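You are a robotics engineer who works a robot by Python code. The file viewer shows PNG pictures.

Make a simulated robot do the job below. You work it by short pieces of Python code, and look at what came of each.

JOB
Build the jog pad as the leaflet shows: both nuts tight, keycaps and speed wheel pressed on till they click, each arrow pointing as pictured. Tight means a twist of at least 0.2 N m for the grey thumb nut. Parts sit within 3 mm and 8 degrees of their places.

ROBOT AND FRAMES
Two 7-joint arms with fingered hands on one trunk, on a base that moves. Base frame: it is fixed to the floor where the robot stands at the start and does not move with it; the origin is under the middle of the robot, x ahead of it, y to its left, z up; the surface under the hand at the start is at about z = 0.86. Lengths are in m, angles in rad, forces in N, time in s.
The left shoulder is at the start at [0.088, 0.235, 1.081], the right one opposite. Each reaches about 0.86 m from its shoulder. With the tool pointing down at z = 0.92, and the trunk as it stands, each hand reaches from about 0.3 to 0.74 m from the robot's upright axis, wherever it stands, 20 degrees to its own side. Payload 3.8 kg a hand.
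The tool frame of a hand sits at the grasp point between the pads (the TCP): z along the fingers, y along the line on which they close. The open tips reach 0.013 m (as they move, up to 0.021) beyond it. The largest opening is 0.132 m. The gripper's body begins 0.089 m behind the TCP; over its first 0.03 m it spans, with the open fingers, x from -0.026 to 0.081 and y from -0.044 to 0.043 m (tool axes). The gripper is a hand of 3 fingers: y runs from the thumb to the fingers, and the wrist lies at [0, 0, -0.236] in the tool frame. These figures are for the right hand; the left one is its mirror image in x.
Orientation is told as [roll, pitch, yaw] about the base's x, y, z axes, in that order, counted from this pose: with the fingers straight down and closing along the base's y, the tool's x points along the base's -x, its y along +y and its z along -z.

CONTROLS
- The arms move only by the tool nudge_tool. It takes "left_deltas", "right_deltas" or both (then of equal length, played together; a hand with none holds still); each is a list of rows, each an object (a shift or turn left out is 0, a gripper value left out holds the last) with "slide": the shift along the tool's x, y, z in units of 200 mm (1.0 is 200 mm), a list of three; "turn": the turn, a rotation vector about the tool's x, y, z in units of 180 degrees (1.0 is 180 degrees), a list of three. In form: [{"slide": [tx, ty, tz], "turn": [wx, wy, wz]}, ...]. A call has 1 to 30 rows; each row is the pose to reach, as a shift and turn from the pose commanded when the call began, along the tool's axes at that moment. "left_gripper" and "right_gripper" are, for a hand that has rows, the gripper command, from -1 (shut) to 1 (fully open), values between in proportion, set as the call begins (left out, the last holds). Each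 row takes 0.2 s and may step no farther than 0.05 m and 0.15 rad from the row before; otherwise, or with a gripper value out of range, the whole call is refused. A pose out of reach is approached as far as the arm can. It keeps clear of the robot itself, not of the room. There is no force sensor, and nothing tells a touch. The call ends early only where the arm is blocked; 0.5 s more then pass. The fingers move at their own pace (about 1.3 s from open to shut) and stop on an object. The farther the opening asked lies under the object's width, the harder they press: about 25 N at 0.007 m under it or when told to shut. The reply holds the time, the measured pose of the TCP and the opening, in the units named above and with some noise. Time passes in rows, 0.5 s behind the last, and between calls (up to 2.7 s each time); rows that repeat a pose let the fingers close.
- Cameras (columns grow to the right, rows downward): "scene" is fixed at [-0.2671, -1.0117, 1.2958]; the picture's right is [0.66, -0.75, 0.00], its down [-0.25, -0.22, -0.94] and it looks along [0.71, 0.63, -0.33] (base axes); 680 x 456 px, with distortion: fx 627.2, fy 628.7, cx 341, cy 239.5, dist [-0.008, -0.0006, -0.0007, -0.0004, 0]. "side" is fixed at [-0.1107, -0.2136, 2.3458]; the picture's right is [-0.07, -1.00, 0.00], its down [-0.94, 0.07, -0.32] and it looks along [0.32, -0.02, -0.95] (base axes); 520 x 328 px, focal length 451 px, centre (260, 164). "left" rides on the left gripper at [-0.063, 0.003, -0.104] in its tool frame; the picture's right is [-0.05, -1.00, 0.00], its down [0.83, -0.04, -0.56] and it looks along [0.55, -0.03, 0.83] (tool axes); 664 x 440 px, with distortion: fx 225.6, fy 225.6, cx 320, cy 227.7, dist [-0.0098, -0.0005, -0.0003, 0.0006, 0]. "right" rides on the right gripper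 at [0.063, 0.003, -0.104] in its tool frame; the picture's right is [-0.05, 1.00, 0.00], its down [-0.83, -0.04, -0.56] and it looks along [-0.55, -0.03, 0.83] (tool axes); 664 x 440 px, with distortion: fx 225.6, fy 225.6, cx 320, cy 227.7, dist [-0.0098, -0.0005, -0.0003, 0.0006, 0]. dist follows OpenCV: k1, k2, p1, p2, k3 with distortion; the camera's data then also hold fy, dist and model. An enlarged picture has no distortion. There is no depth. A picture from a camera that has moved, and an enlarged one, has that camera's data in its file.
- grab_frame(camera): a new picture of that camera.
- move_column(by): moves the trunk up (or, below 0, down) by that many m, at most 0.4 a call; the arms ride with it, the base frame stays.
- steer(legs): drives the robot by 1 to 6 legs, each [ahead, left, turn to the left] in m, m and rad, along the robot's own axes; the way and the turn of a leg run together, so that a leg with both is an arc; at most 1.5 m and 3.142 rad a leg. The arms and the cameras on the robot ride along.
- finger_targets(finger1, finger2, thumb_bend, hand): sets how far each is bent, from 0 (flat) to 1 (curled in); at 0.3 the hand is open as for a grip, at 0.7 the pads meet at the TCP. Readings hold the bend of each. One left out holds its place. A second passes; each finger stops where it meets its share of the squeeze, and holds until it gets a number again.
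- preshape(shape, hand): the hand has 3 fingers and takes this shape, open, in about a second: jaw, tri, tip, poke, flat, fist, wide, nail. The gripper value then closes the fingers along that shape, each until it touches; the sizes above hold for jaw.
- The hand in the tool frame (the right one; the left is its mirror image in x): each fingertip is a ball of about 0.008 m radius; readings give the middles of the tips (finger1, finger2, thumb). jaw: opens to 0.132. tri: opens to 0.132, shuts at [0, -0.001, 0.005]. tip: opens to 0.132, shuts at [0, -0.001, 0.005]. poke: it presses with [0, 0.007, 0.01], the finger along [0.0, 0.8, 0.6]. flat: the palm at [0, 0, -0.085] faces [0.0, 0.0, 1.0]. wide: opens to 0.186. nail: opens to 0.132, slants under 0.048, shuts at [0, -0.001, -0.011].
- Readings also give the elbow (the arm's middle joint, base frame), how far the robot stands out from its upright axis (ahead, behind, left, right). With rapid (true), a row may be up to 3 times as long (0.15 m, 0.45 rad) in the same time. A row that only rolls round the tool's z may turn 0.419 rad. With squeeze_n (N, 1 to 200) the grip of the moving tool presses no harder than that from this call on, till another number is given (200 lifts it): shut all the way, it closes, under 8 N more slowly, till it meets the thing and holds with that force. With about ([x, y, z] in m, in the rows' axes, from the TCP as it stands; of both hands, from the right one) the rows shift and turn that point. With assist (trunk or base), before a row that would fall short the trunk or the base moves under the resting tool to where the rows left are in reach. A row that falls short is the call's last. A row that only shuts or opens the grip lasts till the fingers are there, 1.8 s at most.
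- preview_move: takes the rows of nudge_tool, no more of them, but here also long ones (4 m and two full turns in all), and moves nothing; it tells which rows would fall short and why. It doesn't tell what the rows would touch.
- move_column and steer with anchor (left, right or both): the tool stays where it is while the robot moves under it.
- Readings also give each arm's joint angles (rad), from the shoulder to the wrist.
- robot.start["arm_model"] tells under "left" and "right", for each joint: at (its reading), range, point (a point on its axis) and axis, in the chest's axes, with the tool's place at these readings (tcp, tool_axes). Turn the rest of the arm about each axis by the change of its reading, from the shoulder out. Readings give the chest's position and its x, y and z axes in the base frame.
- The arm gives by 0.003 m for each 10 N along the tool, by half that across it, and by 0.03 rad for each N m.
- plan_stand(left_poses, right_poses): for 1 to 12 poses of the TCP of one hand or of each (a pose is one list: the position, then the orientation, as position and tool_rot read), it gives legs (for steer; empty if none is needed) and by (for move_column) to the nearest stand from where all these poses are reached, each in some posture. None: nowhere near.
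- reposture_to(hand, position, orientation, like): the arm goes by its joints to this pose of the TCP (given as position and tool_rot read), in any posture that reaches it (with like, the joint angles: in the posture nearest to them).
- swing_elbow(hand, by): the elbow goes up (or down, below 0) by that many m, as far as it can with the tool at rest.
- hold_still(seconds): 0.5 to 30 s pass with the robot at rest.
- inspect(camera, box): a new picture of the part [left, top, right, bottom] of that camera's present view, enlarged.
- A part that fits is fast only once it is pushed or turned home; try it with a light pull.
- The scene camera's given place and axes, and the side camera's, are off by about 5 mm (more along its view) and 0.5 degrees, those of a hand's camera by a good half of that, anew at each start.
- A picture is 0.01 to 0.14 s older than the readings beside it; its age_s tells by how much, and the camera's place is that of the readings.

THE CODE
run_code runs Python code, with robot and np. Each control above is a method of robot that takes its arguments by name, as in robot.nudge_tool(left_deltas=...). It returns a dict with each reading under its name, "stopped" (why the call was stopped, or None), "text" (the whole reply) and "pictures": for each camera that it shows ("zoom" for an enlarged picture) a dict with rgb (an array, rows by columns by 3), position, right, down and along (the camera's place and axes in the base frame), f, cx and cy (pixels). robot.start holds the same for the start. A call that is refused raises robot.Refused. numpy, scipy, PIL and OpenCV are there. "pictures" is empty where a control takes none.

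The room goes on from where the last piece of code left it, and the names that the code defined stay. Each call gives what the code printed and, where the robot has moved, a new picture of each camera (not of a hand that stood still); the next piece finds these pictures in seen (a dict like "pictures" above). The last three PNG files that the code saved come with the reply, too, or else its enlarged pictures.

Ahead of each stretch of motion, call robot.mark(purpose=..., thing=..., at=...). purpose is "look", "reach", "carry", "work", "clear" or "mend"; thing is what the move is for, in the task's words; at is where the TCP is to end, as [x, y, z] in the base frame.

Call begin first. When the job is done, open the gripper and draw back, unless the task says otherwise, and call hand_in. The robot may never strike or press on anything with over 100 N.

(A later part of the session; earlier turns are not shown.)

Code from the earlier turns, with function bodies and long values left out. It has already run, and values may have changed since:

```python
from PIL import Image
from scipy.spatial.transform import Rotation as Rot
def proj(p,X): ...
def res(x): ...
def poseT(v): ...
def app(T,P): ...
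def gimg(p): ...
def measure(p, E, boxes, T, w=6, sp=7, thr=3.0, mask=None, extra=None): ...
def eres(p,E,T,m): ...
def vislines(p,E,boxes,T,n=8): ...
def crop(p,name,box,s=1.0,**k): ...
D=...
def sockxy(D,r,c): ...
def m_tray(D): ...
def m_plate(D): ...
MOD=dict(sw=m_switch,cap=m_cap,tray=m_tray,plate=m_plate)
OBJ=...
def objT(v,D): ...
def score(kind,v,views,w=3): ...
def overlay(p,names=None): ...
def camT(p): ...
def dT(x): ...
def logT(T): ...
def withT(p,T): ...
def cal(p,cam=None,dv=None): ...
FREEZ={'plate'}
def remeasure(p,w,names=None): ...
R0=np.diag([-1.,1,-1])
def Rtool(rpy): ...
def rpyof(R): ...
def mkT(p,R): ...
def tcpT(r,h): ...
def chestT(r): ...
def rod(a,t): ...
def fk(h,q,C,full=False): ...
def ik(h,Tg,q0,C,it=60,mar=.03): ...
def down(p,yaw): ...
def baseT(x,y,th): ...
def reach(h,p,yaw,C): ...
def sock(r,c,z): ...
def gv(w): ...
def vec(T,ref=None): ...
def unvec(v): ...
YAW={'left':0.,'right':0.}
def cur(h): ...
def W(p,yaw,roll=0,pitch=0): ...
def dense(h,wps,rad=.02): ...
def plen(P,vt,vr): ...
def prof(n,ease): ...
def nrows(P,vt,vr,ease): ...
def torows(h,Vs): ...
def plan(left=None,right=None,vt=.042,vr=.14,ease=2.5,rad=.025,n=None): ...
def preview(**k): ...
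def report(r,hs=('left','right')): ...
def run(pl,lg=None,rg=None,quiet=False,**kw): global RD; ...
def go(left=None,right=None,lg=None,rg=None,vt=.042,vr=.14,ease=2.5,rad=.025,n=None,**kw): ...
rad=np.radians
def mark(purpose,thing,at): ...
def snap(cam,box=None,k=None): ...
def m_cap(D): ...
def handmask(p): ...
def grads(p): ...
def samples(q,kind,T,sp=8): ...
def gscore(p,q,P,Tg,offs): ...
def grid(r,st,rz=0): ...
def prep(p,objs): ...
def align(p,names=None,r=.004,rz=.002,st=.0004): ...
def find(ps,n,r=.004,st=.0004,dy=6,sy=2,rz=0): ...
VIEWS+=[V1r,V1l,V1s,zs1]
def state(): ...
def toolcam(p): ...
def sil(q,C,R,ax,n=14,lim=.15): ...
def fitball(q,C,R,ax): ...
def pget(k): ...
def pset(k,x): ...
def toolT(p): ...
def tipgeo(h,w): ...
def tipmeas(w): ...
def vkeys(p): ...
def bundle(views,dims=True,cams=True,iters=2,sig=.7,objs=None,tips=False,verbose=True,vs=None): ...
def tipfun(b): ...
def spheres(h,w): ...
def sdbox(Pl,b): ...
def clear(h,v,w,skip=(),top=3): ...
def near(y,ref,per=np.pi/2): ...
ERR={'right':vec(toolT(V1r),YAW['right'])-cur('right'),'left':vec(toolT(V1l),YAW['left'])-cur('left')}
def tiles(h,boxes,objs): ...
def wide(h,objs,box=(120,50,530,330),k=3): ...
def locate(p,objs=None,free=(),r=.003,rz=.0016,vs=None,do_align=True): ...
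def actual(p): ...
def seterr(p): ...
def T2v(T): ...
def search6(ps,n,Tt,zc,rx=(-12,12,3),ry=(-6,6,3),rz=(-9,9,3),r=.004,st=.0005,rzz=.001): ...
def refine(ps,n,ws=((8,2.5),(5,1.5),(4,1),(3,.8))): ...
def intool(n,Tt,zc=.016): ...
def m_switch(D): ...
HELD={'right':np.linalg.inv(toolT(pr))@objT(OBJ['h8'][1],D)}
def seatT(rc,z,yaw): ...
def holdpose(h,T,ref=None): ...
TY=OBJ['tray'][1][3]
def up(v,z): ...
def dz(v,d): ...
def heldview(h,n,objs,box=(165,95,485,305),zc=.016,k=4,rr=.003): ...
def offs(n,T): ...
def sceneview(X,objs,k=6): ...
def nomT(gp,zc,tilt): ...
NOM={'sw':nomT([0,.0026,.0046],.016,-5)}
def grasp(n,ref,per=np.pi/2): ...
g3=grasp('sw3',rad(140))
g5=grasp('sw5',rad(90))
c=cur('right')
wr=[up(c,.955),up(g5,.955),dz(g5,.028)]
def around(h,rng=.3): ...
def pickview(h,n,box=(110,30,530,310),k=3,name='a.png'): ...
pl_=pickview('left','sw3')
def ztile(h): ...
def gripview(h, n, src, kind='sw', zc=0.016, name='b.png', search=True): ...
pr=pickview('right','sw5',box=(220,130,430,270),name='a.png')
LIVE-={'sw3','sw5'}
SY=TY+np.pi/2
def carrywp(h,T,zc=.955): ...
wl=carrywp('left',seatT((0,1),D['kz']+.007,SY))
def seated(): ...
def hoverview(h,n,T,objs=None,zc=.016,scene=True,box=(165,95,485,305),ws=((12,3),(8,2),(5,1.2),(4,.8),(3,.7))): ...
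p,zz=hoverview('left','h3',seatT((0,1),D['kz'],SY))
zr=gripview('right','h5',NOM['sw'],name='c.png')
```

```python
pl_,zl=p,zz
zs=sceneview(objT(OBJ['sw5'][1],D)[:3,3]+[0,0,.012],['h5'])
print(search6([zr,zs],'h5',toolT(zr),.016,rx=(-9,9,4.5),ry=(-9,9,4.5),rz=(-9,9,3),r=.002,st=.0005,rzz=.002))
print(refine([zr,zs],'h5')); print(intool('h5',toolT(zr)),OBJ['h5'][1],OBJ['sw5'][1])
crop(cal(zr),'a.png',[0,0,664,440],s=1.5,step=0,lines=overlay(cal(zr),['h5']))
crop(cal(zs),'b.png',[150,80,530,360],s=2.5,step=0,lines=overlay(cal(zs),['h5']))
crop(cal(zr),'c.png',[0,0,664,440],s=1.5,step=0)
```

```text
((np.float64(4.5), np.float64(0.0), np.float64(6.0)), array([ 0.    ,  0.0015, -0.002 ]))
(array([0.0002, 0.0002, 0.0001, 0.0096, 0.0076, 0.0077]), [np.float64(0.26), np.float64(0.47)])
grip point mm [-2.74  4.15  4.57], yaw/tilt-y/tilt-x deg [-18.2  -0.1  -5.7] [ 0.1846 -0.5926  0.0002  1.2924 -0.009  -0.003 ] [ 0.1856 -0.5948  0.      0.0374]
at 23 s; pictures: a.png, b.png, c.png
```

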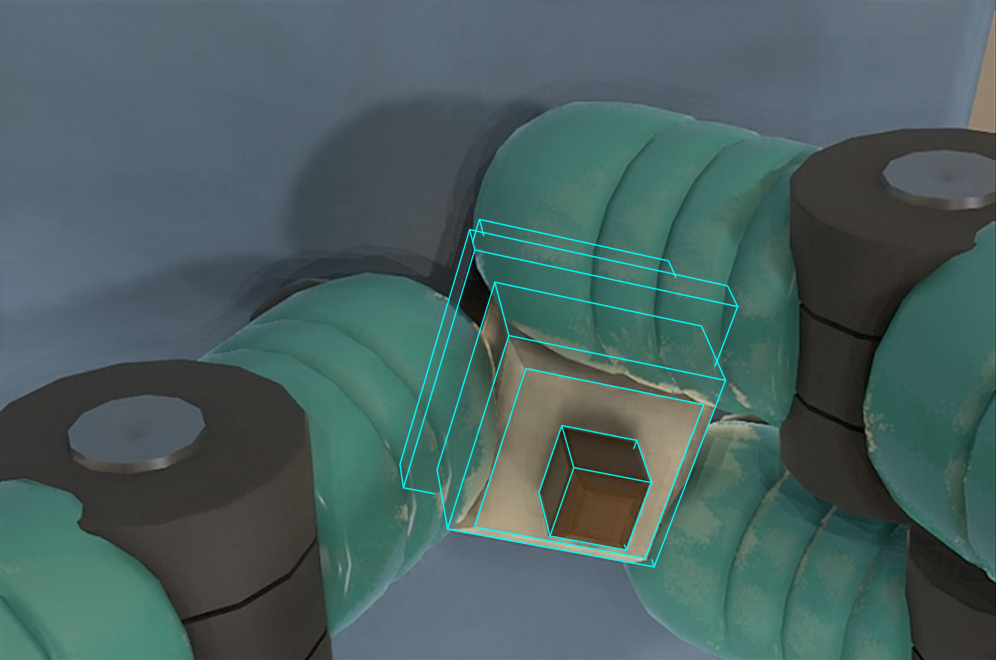

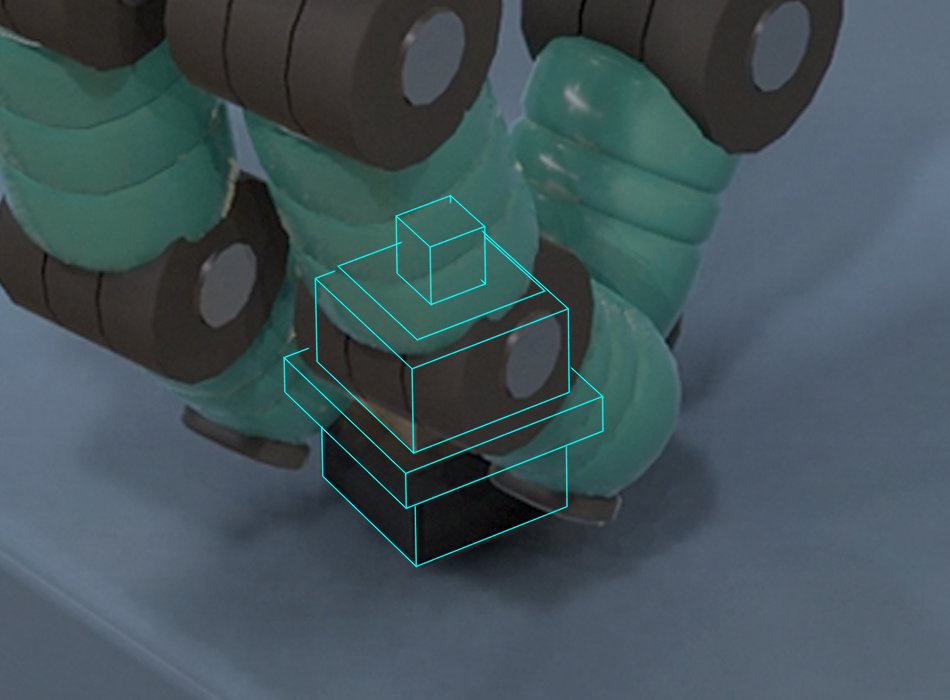

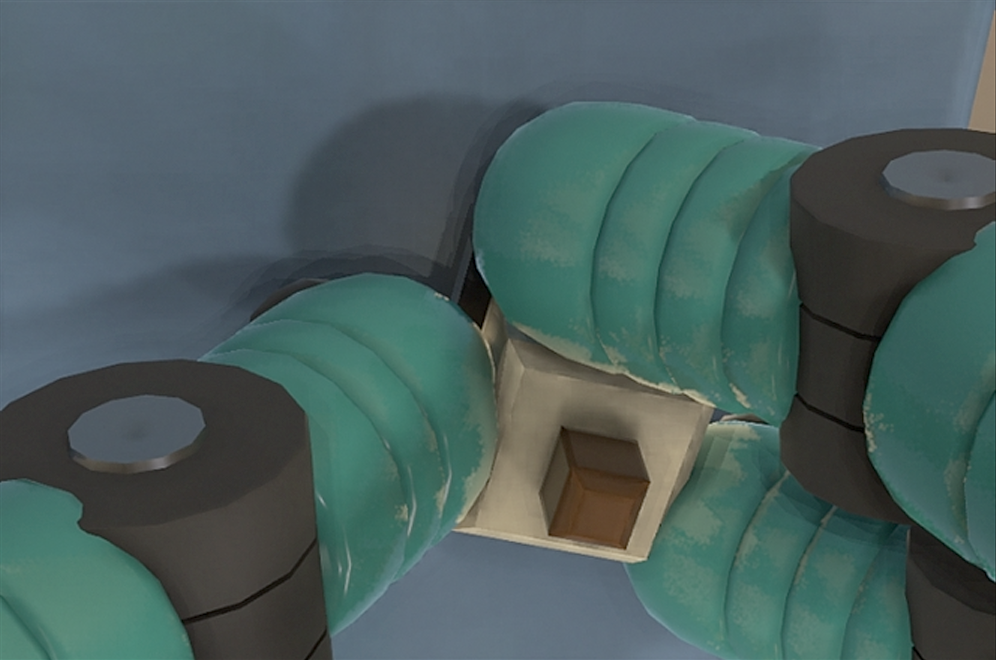

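```python
def insertwp(h,rc,yaw,gap=.0012):
    t1=holdpose(h,seatT(rc,D['kz']+.0025,yaw))-ERR[h]; return [t1,dz(t1,-.0025-(D['kz']-D['tz'])+gap)]
wl=insertwp('left',(0,1),SY); print(wl[0]-cur('left'))
mark('carry','switch',wl[-1])
r=go(left=wl,right=[cur('right')],rg=.034,vt=.004,vr=.025,ease=1.2,rad=.001)
p,zz=hoverview('left','h3',seatT((0,1),D['tz'],SY),scene=False)
OBJ['sw5'][1]=np.r_[OBJ['h5'][1][:2],0,OBJ['h5'][1][3]]; 
for v in VIEWS: v['ms'].pop('sw5',None); v['objs']=[n for n in v['objs'] if n not in('sw5','sw3')]; v['ms'].pop('sw3',None)
zs=sceneview(objT(OBJ['sw5'][1],D)[:3,3]+[0,0,.012],['sw5']); zr=snap('right',ztile('right')); prep(zr,['sw5'])
find([zs],'sw5',r=.003,dy=8); print(refine([zs],'sw5',ws=((4,1),(3,.7))),OBJ['sw5'])
locate(zr); seterr(zr)
Image.fromarray(np.hstack([crop(cal(zs),None,[150,10,530,450],s=1.2,step=0,lines=overlay(cal(zs),['sw5'])),crop(cal(zr),None,[0,0,664,440],s=1.2,step=0,lines=overlay(cal(zr),['sw5']))])).save('c.png')
```

```text
[ 0.0003  0.0015 -0.0054  0.0182 -0.0077 -0.0337]
left t 24.4 pos [ 0.3864 -0.2112  0.8983] rot [ 0.105 -0.013  1.426] err mm [ 0.9 -2.1  0.5] mrad [-4.  3.  2.] w 0.0077 bend [0.67, 0.67, 0.69] 
   tips [[-12.1, 12.7, 5.8], [12.2, 13.2, 4.8], [0.5, -11.4, 4.1]] q [2.21, 0.07, -1.24, 1.14, -1.41, 1.66, 1.4]
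right t 24.4 pos [ 0.1902 -0.5934  0.8803] rot [0.09  0.001 1.609] err mm [ 2.   0.  -0.7] mrad [-1.  5.  1.] w 0.034 bend [0.6, 0.59, 0.6] 
   tips [[12.1, 25.0, 4.5], [-12.2, 25.6, 5.3], [-0.3, -26.1, 3.5]] q [-0.8, 1.2, 1.28, 1.98, -1.51, 1.74, -0.13]
left actual [ 0.386  -0.21    0.8986  0.105  -0.0122  1.4275] err [ 0.5 -0.9  0.9  2.1  4.9  3.4] dv [ 0.3  0.7  0.4 -0.9  0.1 -1.8]
[np.float64(0.71)] grip point mm [0.21 2.48 4.43], yaw/tilt-y/tilt-x deg [ 3.9  1.5 -7.1]
h3 off mm [0.91 0.39 1.44] deg [-1.   -0.96  0.91]
(array([0.0001, 0.0001, 0.    , 0.0143]), [np.float64(0.53)]) ['sw', array([ 0.1846, -0.5925,  0.    ,  1.2923])]
right actual [ 0.1891 -0.5954  0.881   0.0904  0.0031  1.6087] err [ 0.8 -2.  -0.   5.3  3.3  0.5] dv [-0.1  0.  -0.   0.9 -0.8  1.9]
at 24 s; pictures: scene, right, left, side, a.png, b.png, c.png
```

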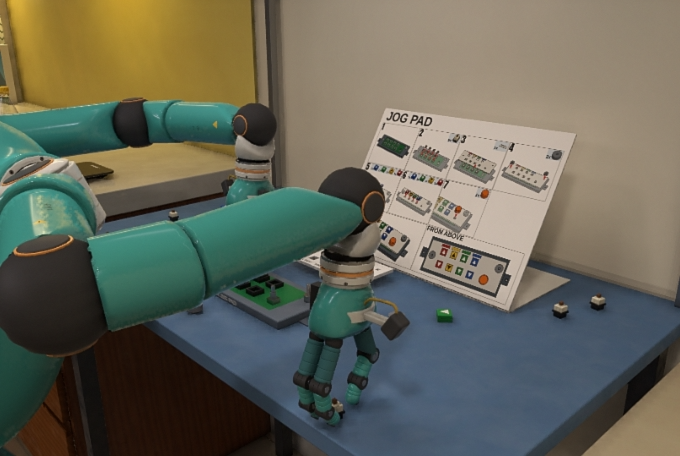

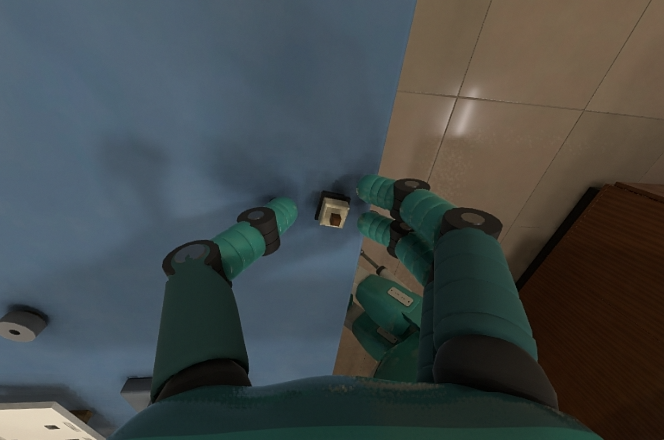

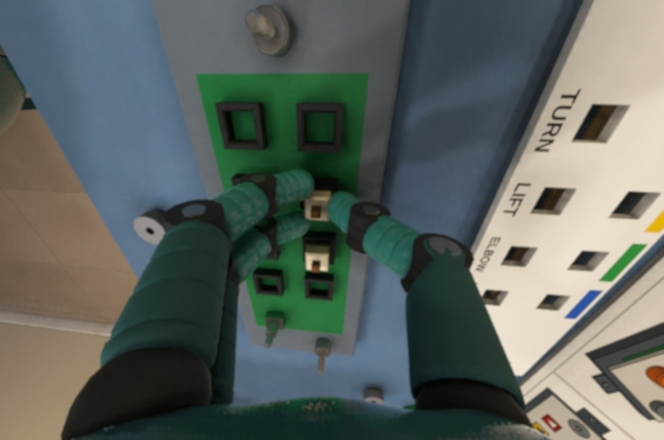

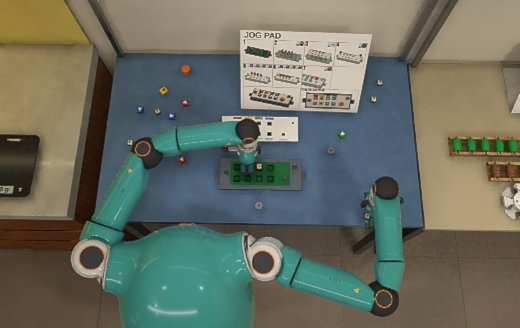

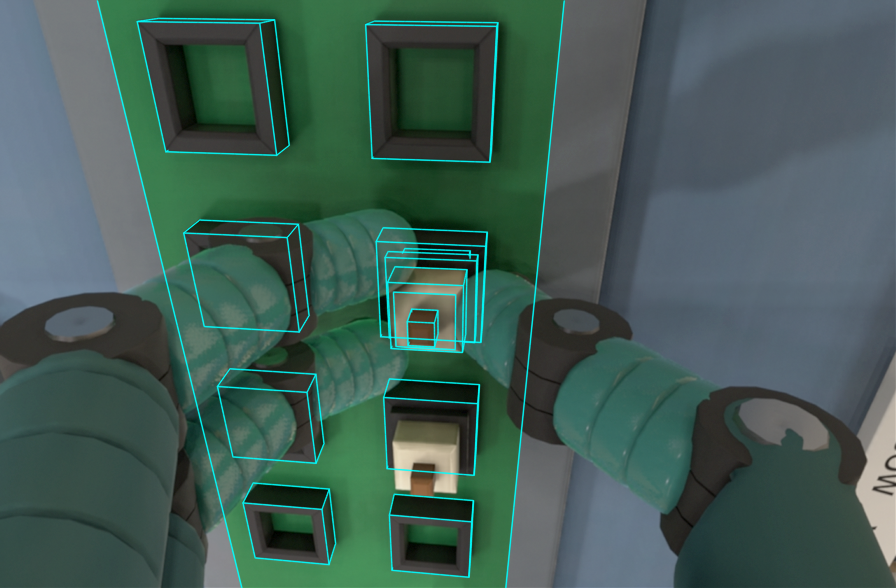

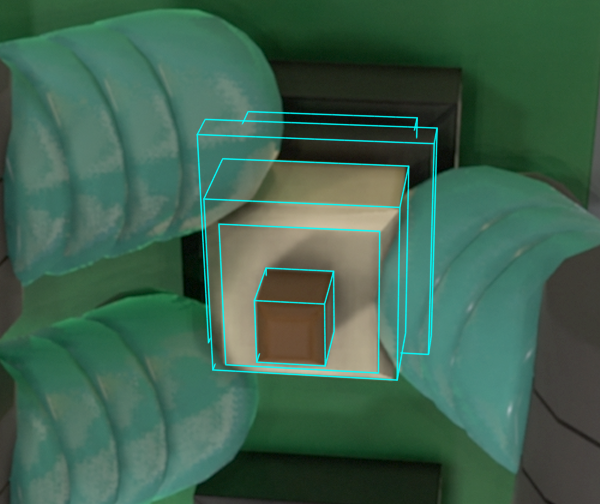

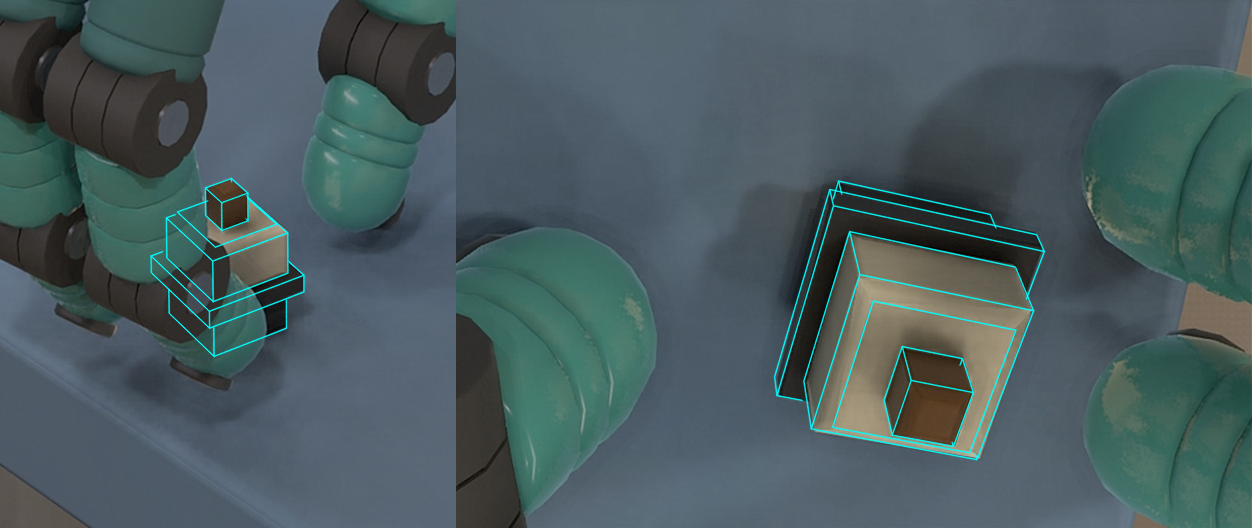

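```python
NOM['sw']=nomT([0,.0018,.0046],.016,-5)
g5=grasp('sw5',rad(80)); print(g5-actual(zr))
mark('mend','switch',g5)
r=go(left=[cur('left')],right=[g5-ERR['right']],lg=.026,vt=.004,vr=.1,ease=1.5)
def seatcheck(h,n,rc,name='b.png'):
    p=wide(h,['tray'],box=(205,110,445,270),k=3); locate(p,r=.002); seterr(p)
    zz=snap(h,ztile(h)); prep(zz,[n]); zz['dv']=p['dv'].copy(); zz['sig']=2
    y=near(TY,YAW[h]); OBJ[n]=['sw',T2v(seatT(rc,D['tz']+.0003,y))]; s=refine([zz],n,ws=((12,3),(8,2),(5,1.2),(4,1),(3,.7))); print(s[1]); offs(n,seatT(rc,D['tz'],y))
    crop(cal(zz),name,[0,0,664,440],s=1.1,step=0,lines=overlay(cal(zz),[n]))
    m='s%d%d'%rc; OBJ[m]=['sw',T2v(seatT(rc,D['tz'],y))[:4]]; FREEZ.add(m); LIVE.add(m)
seatcheck('left','h3',(0,1))
def closeview(h,n,name='a.png',per=np.pi/2):
    zz=snap(h,ztile(h)); prep(zz,[n]); align(zz,r=.002,rz=0,st=.0002); locate(zz,do_align=False); seterr(zz)
    g=grasp(n,YAW[h],per); d=logT(np.linalg.inv(toolT(zz))@unvec(g)); print(h,'to grasp, tool axes mm/mrad',(d*1e3).round(1))
    crop(cal(zz),name,[0,0,664,440],s=1.1,step=0,lines=overlay(cal(zz),[n])); return zz,g,d
zr,g5,d=closeview('right','sw5')
```

```text
[-0.0023  0.0023  0.0005 -0.0031 -0.0031 -0.3164]
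left t 25.7 pos [ 0.3868 -0.211   0.8981] rot [ 0.105 -0.012  1.427] err mm [ 1.3 -1.9  0.3] mrad [-5.  3.  3.] w 0.0258 bend [0.62, 0.62, 0.62] 
   tips [[-11.9, 20.6, 5.8], [12.5, 21.4, 6.6], [-0.4, -23.0, 3.8]] q [2.21, 0.07, -1.24, 1.13, -1.41, 1.66, 1.4]
right t 25.7 pos [ 0.1867 -0.591   0.8805] rot [ 0.084 -0.005  1.294] err mm [ 0.8  0.1 -1. ] mrad [2. 1. 2.] w 0.034 bend [0.6, 0.59, 0.6] 
   tips [[12.1, 25.0, 4.5], [-12.9, 25.1, 5.4], [-0.3, -26.1, 3.5]] q [-0.8, 1.18, 1.29, 1.98, -1.48, 1.73, 0.17]
left actual [ 0.3863 -0.2099  0.8983  0.1045 -0.0137  1.4281] err [ 0.9 -0.8  0.5  1.6  3.5  3.9] dv [ 0.2  0.7  0.6 -0.7  0.2 -1.8]
[np.float64(0.71)]
h3 off mm [0.48 0.31 0.34] deg [-0.53 -0.41  0.11]
right actual [ 0.1864 -0.5919  0.8809  0.083  -0.0021  1.2894] err [ 0.5 -0.8 -0.7  1.   1.1 -2.4] dv [ 0.1 -1.   0.1  1.9 -1.5  2. ]
right to grasp, tool axes mm/mrad [ 1.1 -0.6 -0.7 -4.3  2.4 -2.7]
at 26 s; pictures: scene, right, left, side, b.png, a.png
```

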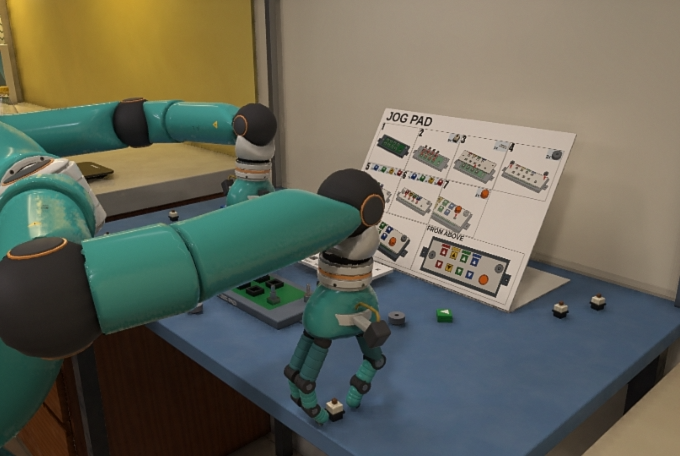

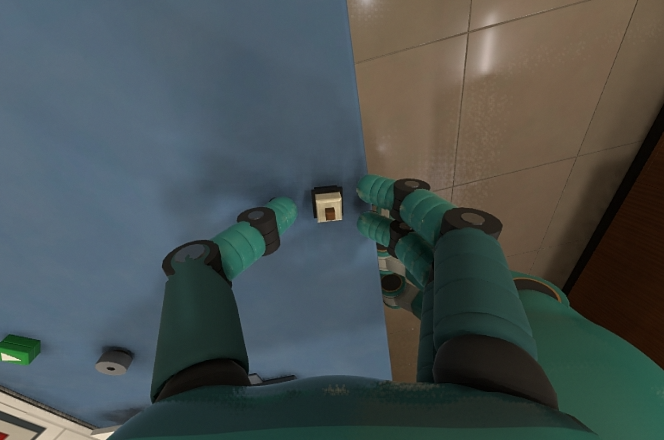

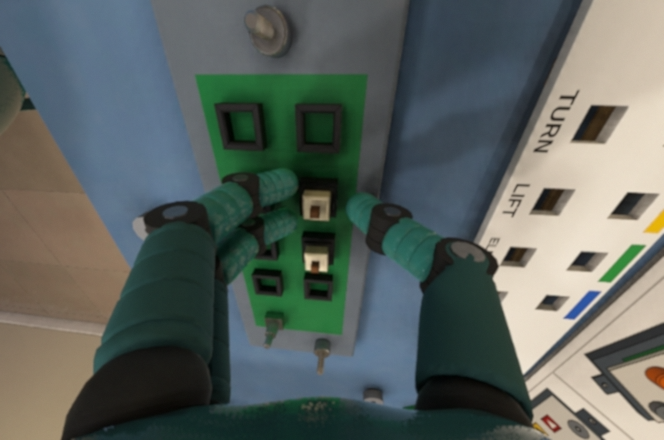

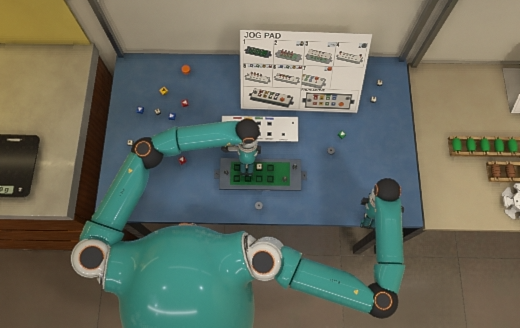

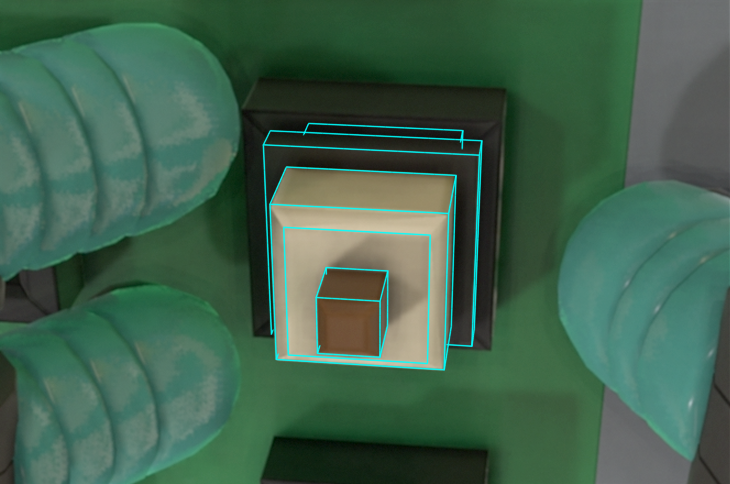

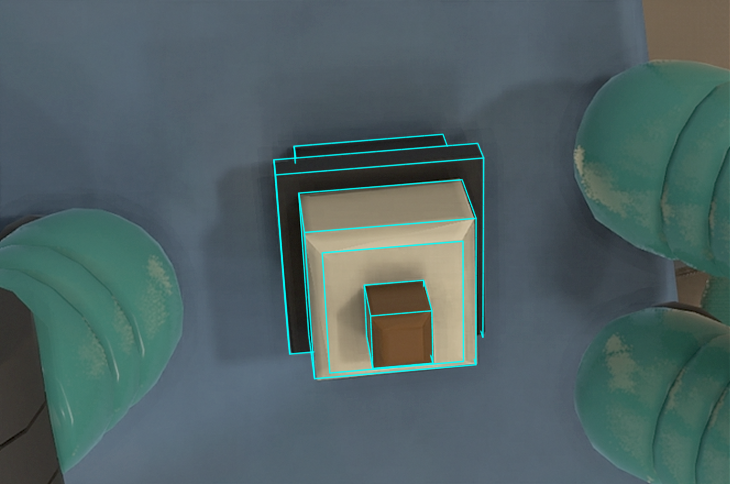

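```python
g4=grasp('sw4',rad(100)); print(g4,clear('left',g4,.034))
def hoverwp(h,g,zc=.955,hh=.026): return [up(cur(h),zc),up(g,zc),dz(g,hh)]
wl=hoverwp('left',g4)
mark('reach','switch',g4)
r=go(left=wl,right=[g5-ERR['right']],lg=.034,ease=3.5,rad=.035)
zr,g5,d=closeview('right','sw5',name='b.png')
pl_=pickview('left','sw4')
```

```text
[0.6231 0.1013 0.8815 0.0873 0.     2.0241] [(4.2, 'table'), (7.9, 'sw4/F'), (11.3, 'bl1/F')]
left t 29.0 pos [0.622  0.1021 0.9071] rot [0.089 0.001 2.027] err mm [-1.1  0.8 -0.4] mrad [-2.  1.  3.] w 0.0333 bend [0.6, 0.6, 0.6] 
   tips [[-11.3, 25.1, 4.6], [12.1, 25.1, 6.3], [0.5, -26.3, 4.1]] q [2.03, 0.72, -1.24, 1.02, -1.46, 1.71, 1.22]
right t 29.0 pos [ 0.1864 -0.592   0.8812] rot [ 0.085 -0.007  1.296] err mm [ 0.1  0.3 -0.9] mrad [ 5. -3.  1.] w 0.034 bend [0.6, 0.59, 0.6] 
   tips [[12.1, 25.0, 4.5], [-12.9, 25.1, 5.4], [-0.3, -26.1, 3.5]] q [-0.8, 1.18, 1.29, 1.97, -1.48, 1.74, 0.16]
right actual [ 0.1865 -0.5935  0.8811  0.0827 -0.0031  1.2912] err [ 0.2 -1.1 -1.  -3.5 -2.  -3.4] dv [ 0.4 -0.2 -0.7  1.3 -0.8  2.1]
right to grasp, tool axes mm/mrad [-0.4 -0.1 -0.3 -4.6  3.2 -0.8]
left actual [ 0.6227  0.1019  0.9076  0.0909 -0.001   2.0286] err [-0.4  0.6  0.1  3.6 -1.   4.5] dv [ 1.4  1.3  1.   1.2  0.7 -2.5]
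  fit sw4 (195, 201, np.float64(0.44)) align (array([ 0.0018, -0.0006,  0.    ]), np.float64(2.3406978403332097))
  moved [-0.   0.1  0.  -4.8]
at 29 s; pictures: scene, left, side, b.png, a.png
```

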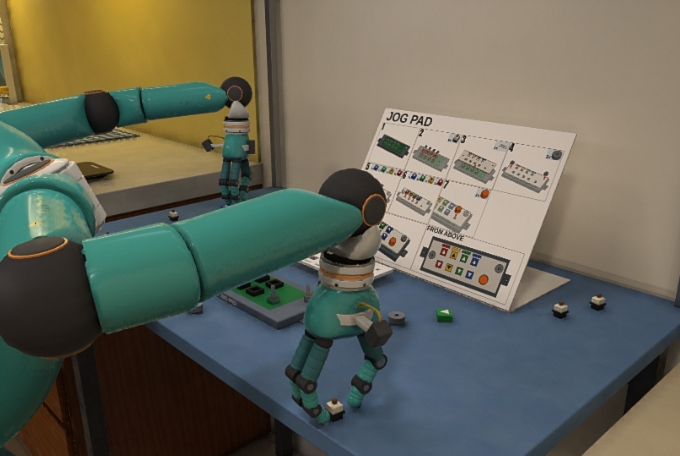

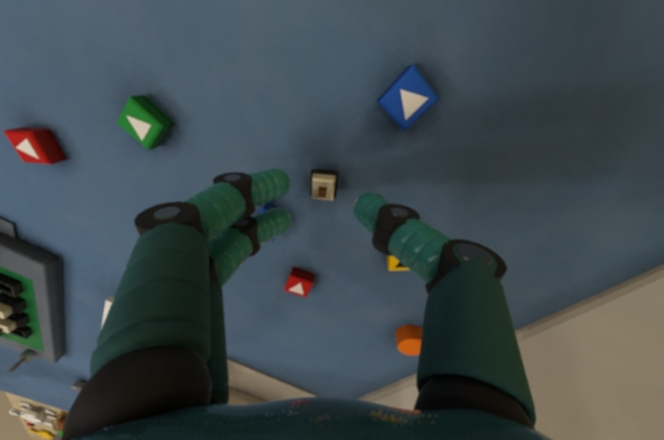

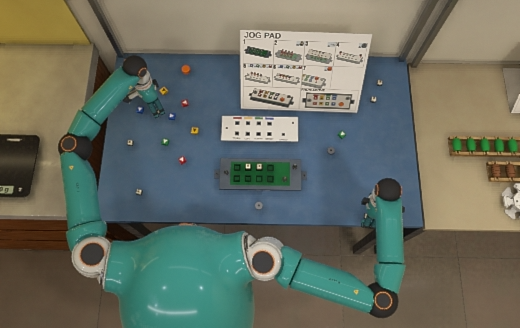

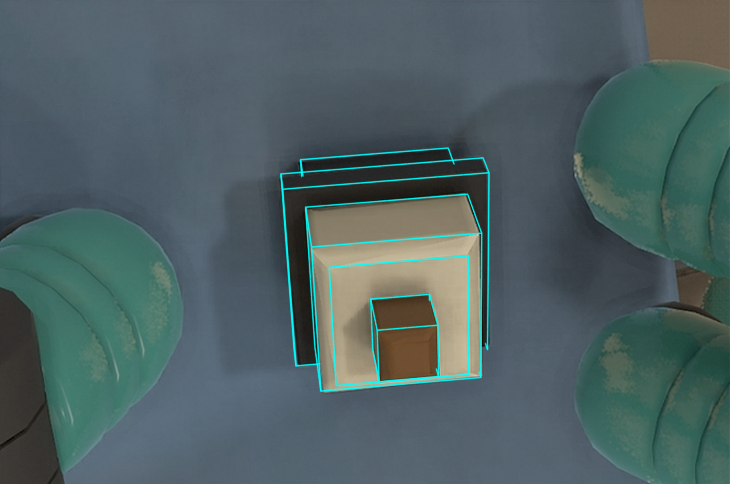

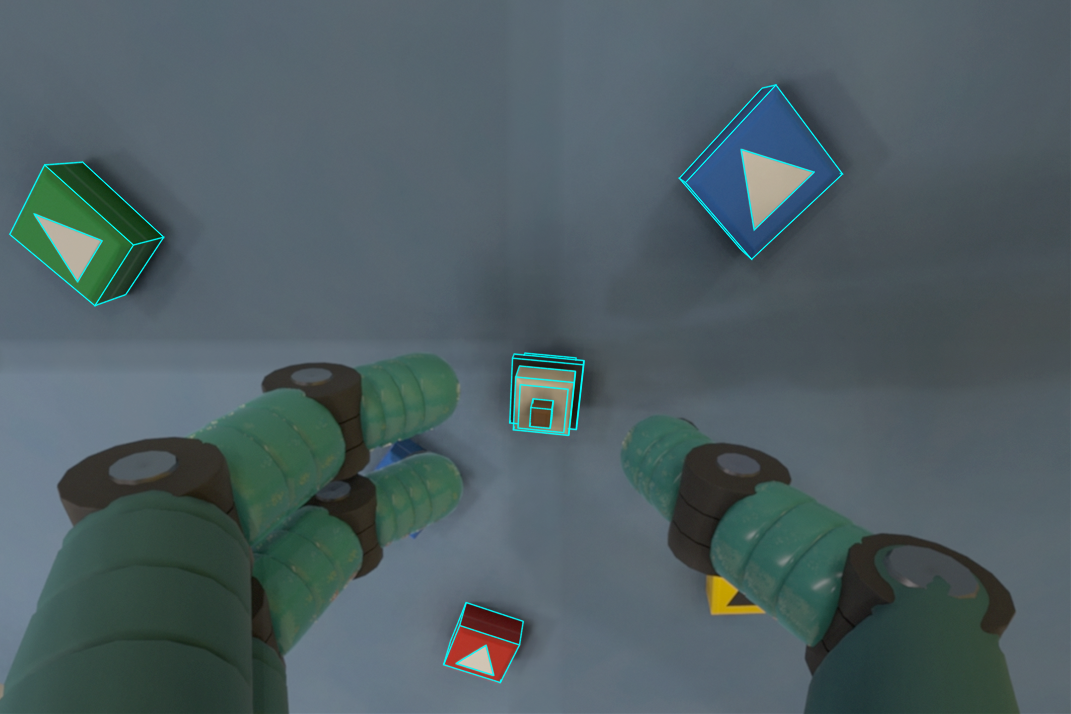

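```python
g4=grasp('sw4',rad(100))
mark('reach','switch',g4)
r=go(left=[g4-ERR['left']*.7],right=[cur('right')],rg=.008,vt=.008,ease=2,squeeze_n=8)
zr=gripview('right','h5',NOM['sw'],name='b.png')
zl,g4,d=closeview('left','sw4')
```

```text
left t 30.5 pos [0.6249 0.1015 0.8811] rot [0.09  0.003 2.018] err mm [ 1.6  0.5 -0.3] mrad [-5.  4.  2.] w 0.0333 bend [0.6, 0.6, 0.6] 
   tips [[-11.3, 25.1, 4.6], [12.1, 25.1, 6.3], [0.5, -26.3, 4.1]] q [1.99, 0.71, -1.25, 1.03, -1.48, 1.67, 1.21]
right t 30.5 pos [ 0.1864 -0.592   0.8815] rot [ 0.083 -0.005  1.295] err mm [ 0.1  0.3 -0.6] mrad [ 3. -4.  0.] w 0.0107 bend [0.68, 0.67, 0.67] 
   tips [[11.9, 11.0, 5.0], [-11.9, 12.4, 4.7], [-0.2, -13.1, 2.7]] q [-0.8, 1.18, 1.29, 1.97, -1.48, 1.74, 0.16]
right h5 [np.float64(0.56)] grip point mm [-0.82  0.76  4.41], yaw/tilt-y/tilt-x deg [-3.4 -1.6 -6.6]
left actual [0.6233 0.1014 0.8825 0.0885 0.0017 2.0187] err [-0.1  0.4  1.   3.9  1.1  2.5] dv [ 0.8  1.   1.7 -0.2 -0.5 -0.5]
left to grasp, tool axes mm/mrad [-0.1  0.1  1.   1.2 -1.6 -0.8]
at 30 s; pictures: scene, right, left, side, b.png, a.png
```

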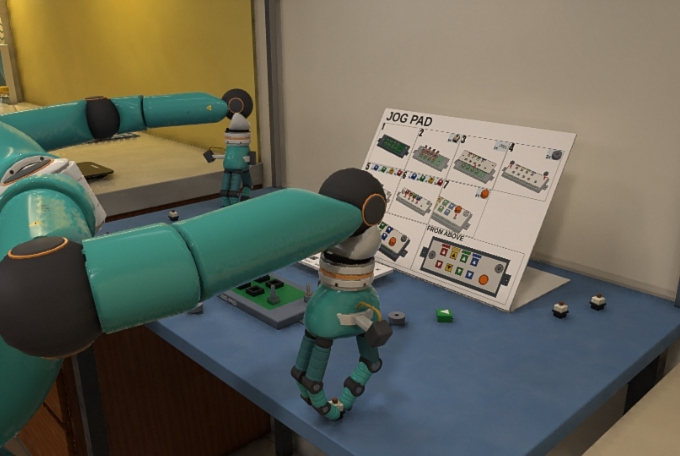

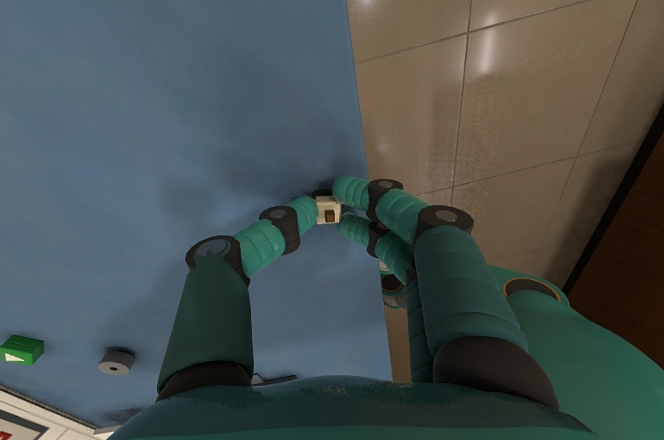

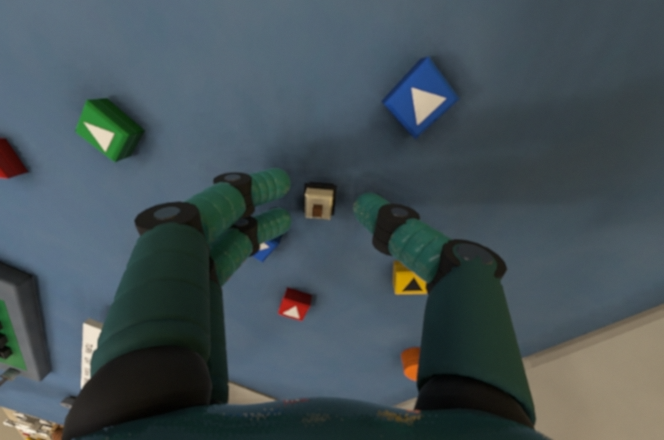

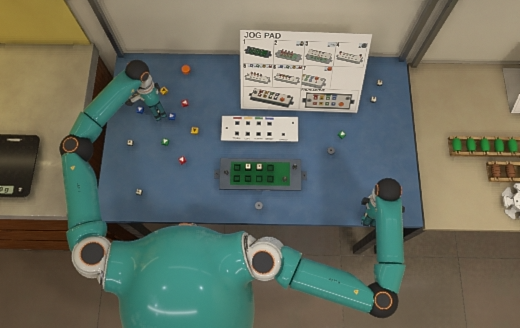

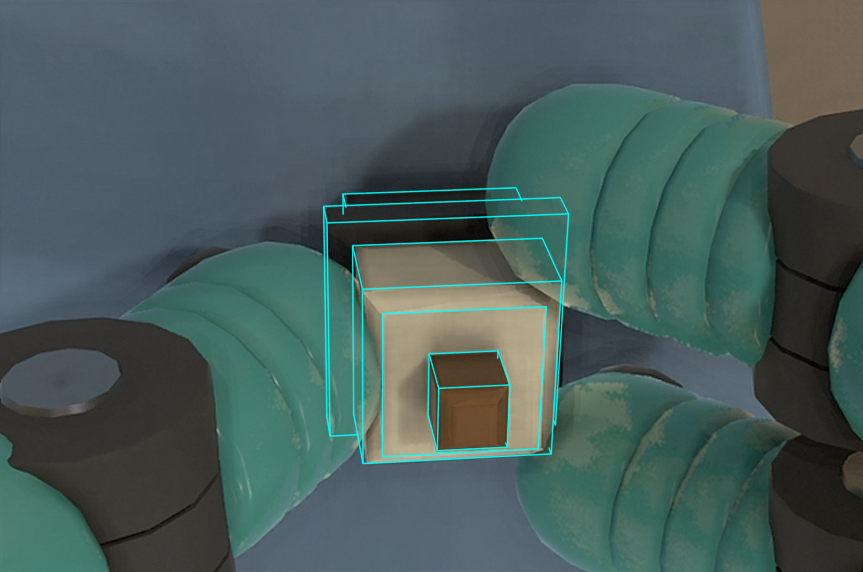

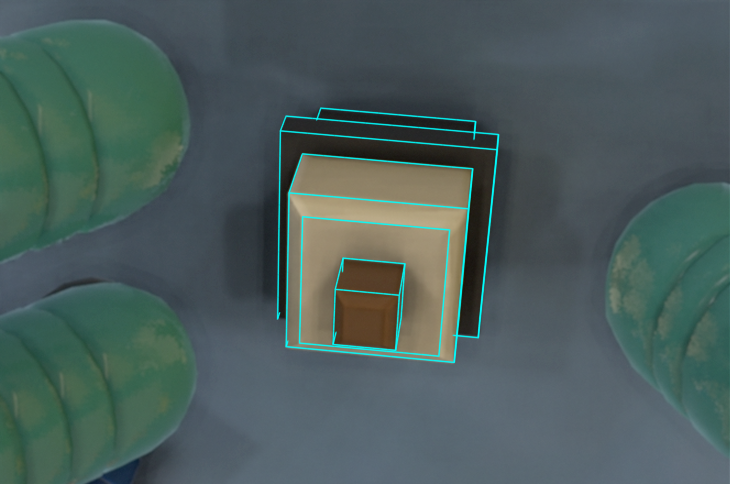

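```python
wr=carrywp('right',seatT((1,2),D['kz']+.007,SY)); preview(right=wr)
mark('carry','switch',wr[-1])
r=go(right=wr,left=[dz(cur('left'),-.0008)],ease=3.5,rad=.035)
p,zz=hoverview('right','h5',seatT((1,2),D['kz'],SY))
```

```text
{'right': 14} every row is in reach
right fingertips at the last pose, as now bent (base frame): [[0.329, -0.257, 0.908], [0.328, -0.233, 0.907], [0.353, -0.246, 0.907]]
left t 34.0 pos [0.6256 0.101  0.8816] rot [0.09  0.003 2.018] err mm [2.3 0.  1. ] mrad [-5.  4.  2.] w 0.0333 bend [0.6, 0.6, 0.6] 
   tips [[-11.3, 25.1, 4.6], [12.1, 25.1, 6.3], [0.5, -26.3, 4.1]] q [1.99, 0.7, -1.25, 1.02, -1.48, 1.66, 1.21]
right t 34.0 pos [ 0.3421 -0.244   0.9115] rot [0.116 0.025 1.539] err mm [ 1.9  1.3 -0.8] mrad [4. 1. 1.] w 0.0093 bend [0.68, 0.67, 0.67] 
   tips [[11.9, 11.0, 5.0], [-11.9, 12.4, 4.7], [-0.1, -13.3, 4.0]] q [-0.84, 2.22, 1.48, 2.22, -1.18, 1.48, 1.16]
right actual [ 0.3414 -0.2445  0.9121  0.1143  0.0278  1.5357] err [ 1.1  0.8 -0.2 -1.  -0.9 -2. ] dv [ 0.2  0.5  0.2 -0.6 -0.7  0. ]
[np.float64(0.73)] grip point mm [-0.65  0.74  4.27], yaw/tilt-y/tilt-x deg [-3.7 -1.1 -6.6]
h5 off mm [1.17 0.46 6.95] deg [-0.46  0.   -0.42]
[np.float64(0.7), np.float64(0.46)] grip point mm [-0.72  0.73  4.41], yaw/tilt-y/tilt-x deg [-3.7 -1.  -6.8]
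h5 off mm [1.22 0.47 6.81] deg [-0.64 -0.2  -0.41]
at 34 s; pictures: scene, right, side, a.png, b.png
```

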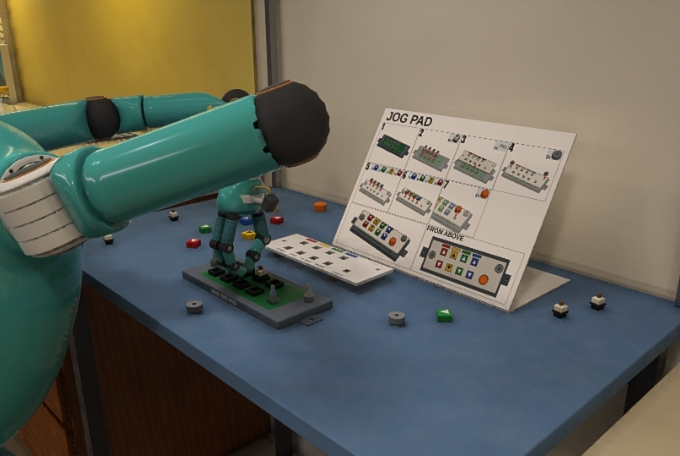

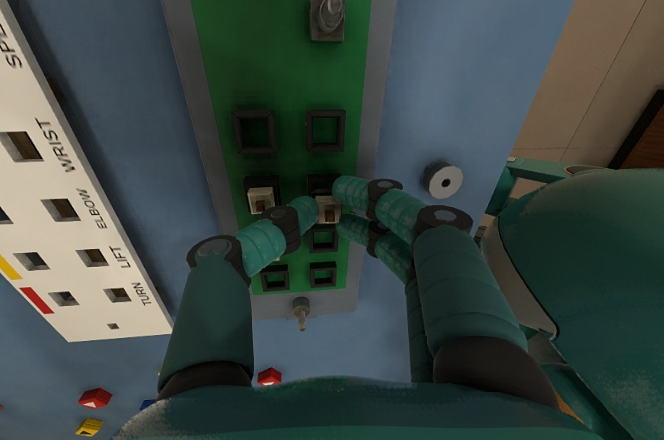

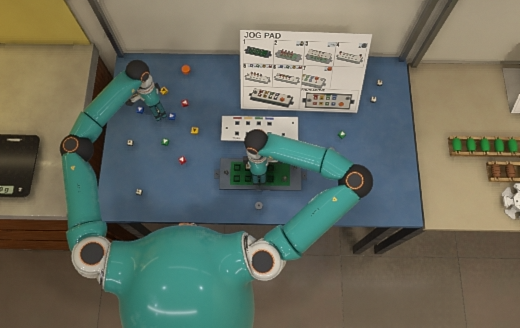

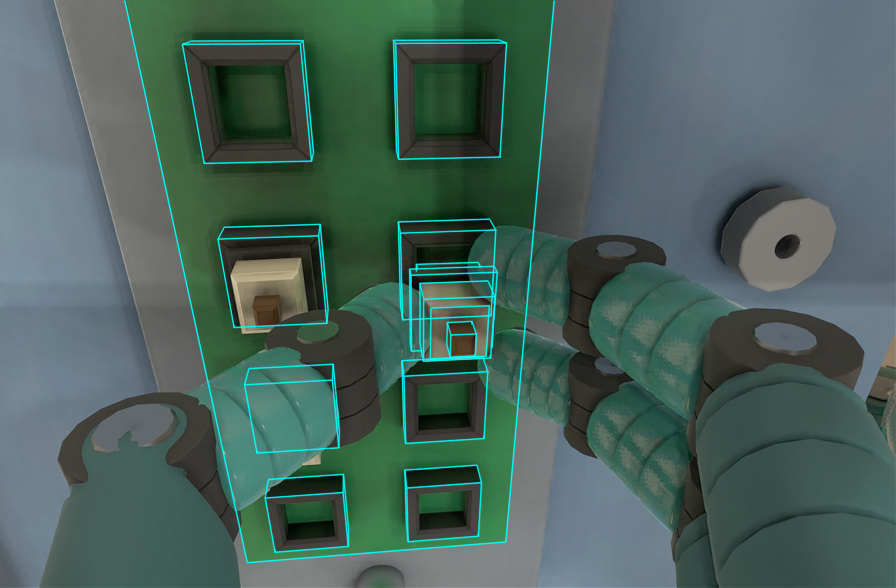

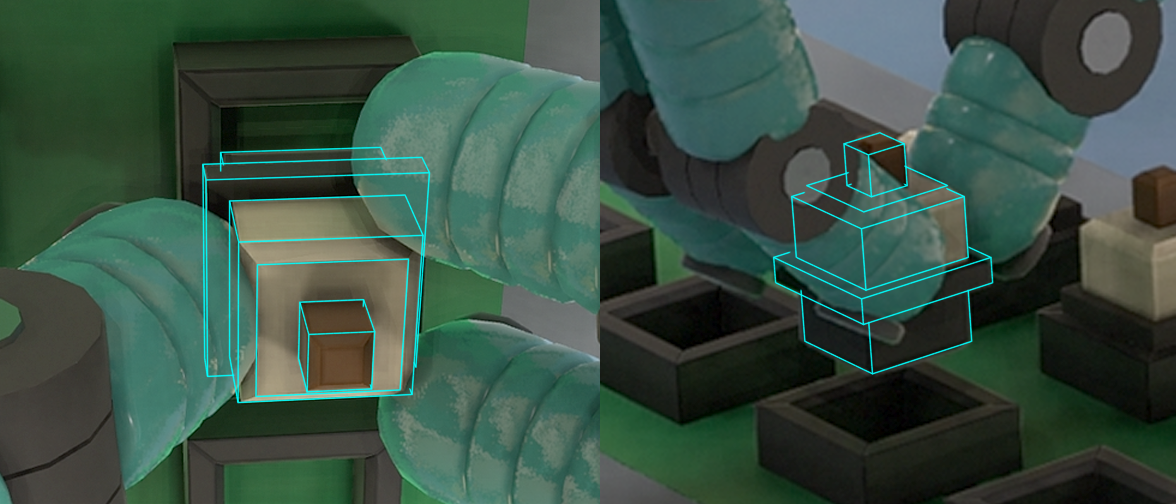

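```python
wr=insertwp('right',(1,2),SY); print(clear('right',wr[-1]+ERR['right'],.026))
r=go(right=wr,vt=.004,vr=.025,ease=1.2,rad=.001)
p,zz=hoverview('right','h5',seatT((1,2),D['tz'],SY),box=(205,110,445,270))
zl,g4,d=closeview('left','sw4',name='c.png')
```

```text
[(-3.5, 's02/T'), (0.4, 'tray/T'), (20.6, 's01/T')]
right t 35.5 pos [ 0.3403 -0.2454  0.8976] rot [0.121 0.019 1.546] err mm [ 1.2  0.6 -1.2] mrad [-1.  2.  1.] w 0.0083 bend [0.69, 0.67, 0.67] 
   tips [[11.5, 10.0, 4.7], [-11.9, 12.4, 4.7], [-0.1, -13.3, 4.0]] q [-0.86, 2.22, 1.46, 2.24, -1.2, 1.44, 1.14]
right actual [ 0.34   -0.2462  0.8989  0.1192  0.0209  1.5452] err [ 0.9 -0.3  0.1 -0.   3.3  0.2] dv [ 1.  -0.5  1.4  2.  -1.5  1.5]
[np.float64(0.38)] grip point mm [-1.19  0.56  4.73], yaw/tilt-y/tilt-x deg [-4.5 -3.4 -7.3]
h5 off mm [0.05 0.04 1.18] deg [ 2.19 -0.47 -0.64]
[np.float64(0.35), np.float64(1.09)] grip point mm [-1.17  0.56  4.7 ], yaw/tilt-y/tilt-x deg [-4.5 -3.6 -7.2]
h5 off mm [0.05 0.07 1.21] deg [ 2.36 -0.46 -0.69]
left actual [ 0.6238  0.1009  0.8811  0.0896 -0.0027  2.0194] err [ 0.5 -0.   0.4  5.  -3.3  3.2] dv [ 0.9 -0.6  0.6  2.   0.4  0.2]
left to grasp, tool axes mm/mrad [-0.7  0.5 -0.4  2.3  2.7  0.3]
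at 35 s; pictures: scene, right, side, a.png, b.png, c.png
```

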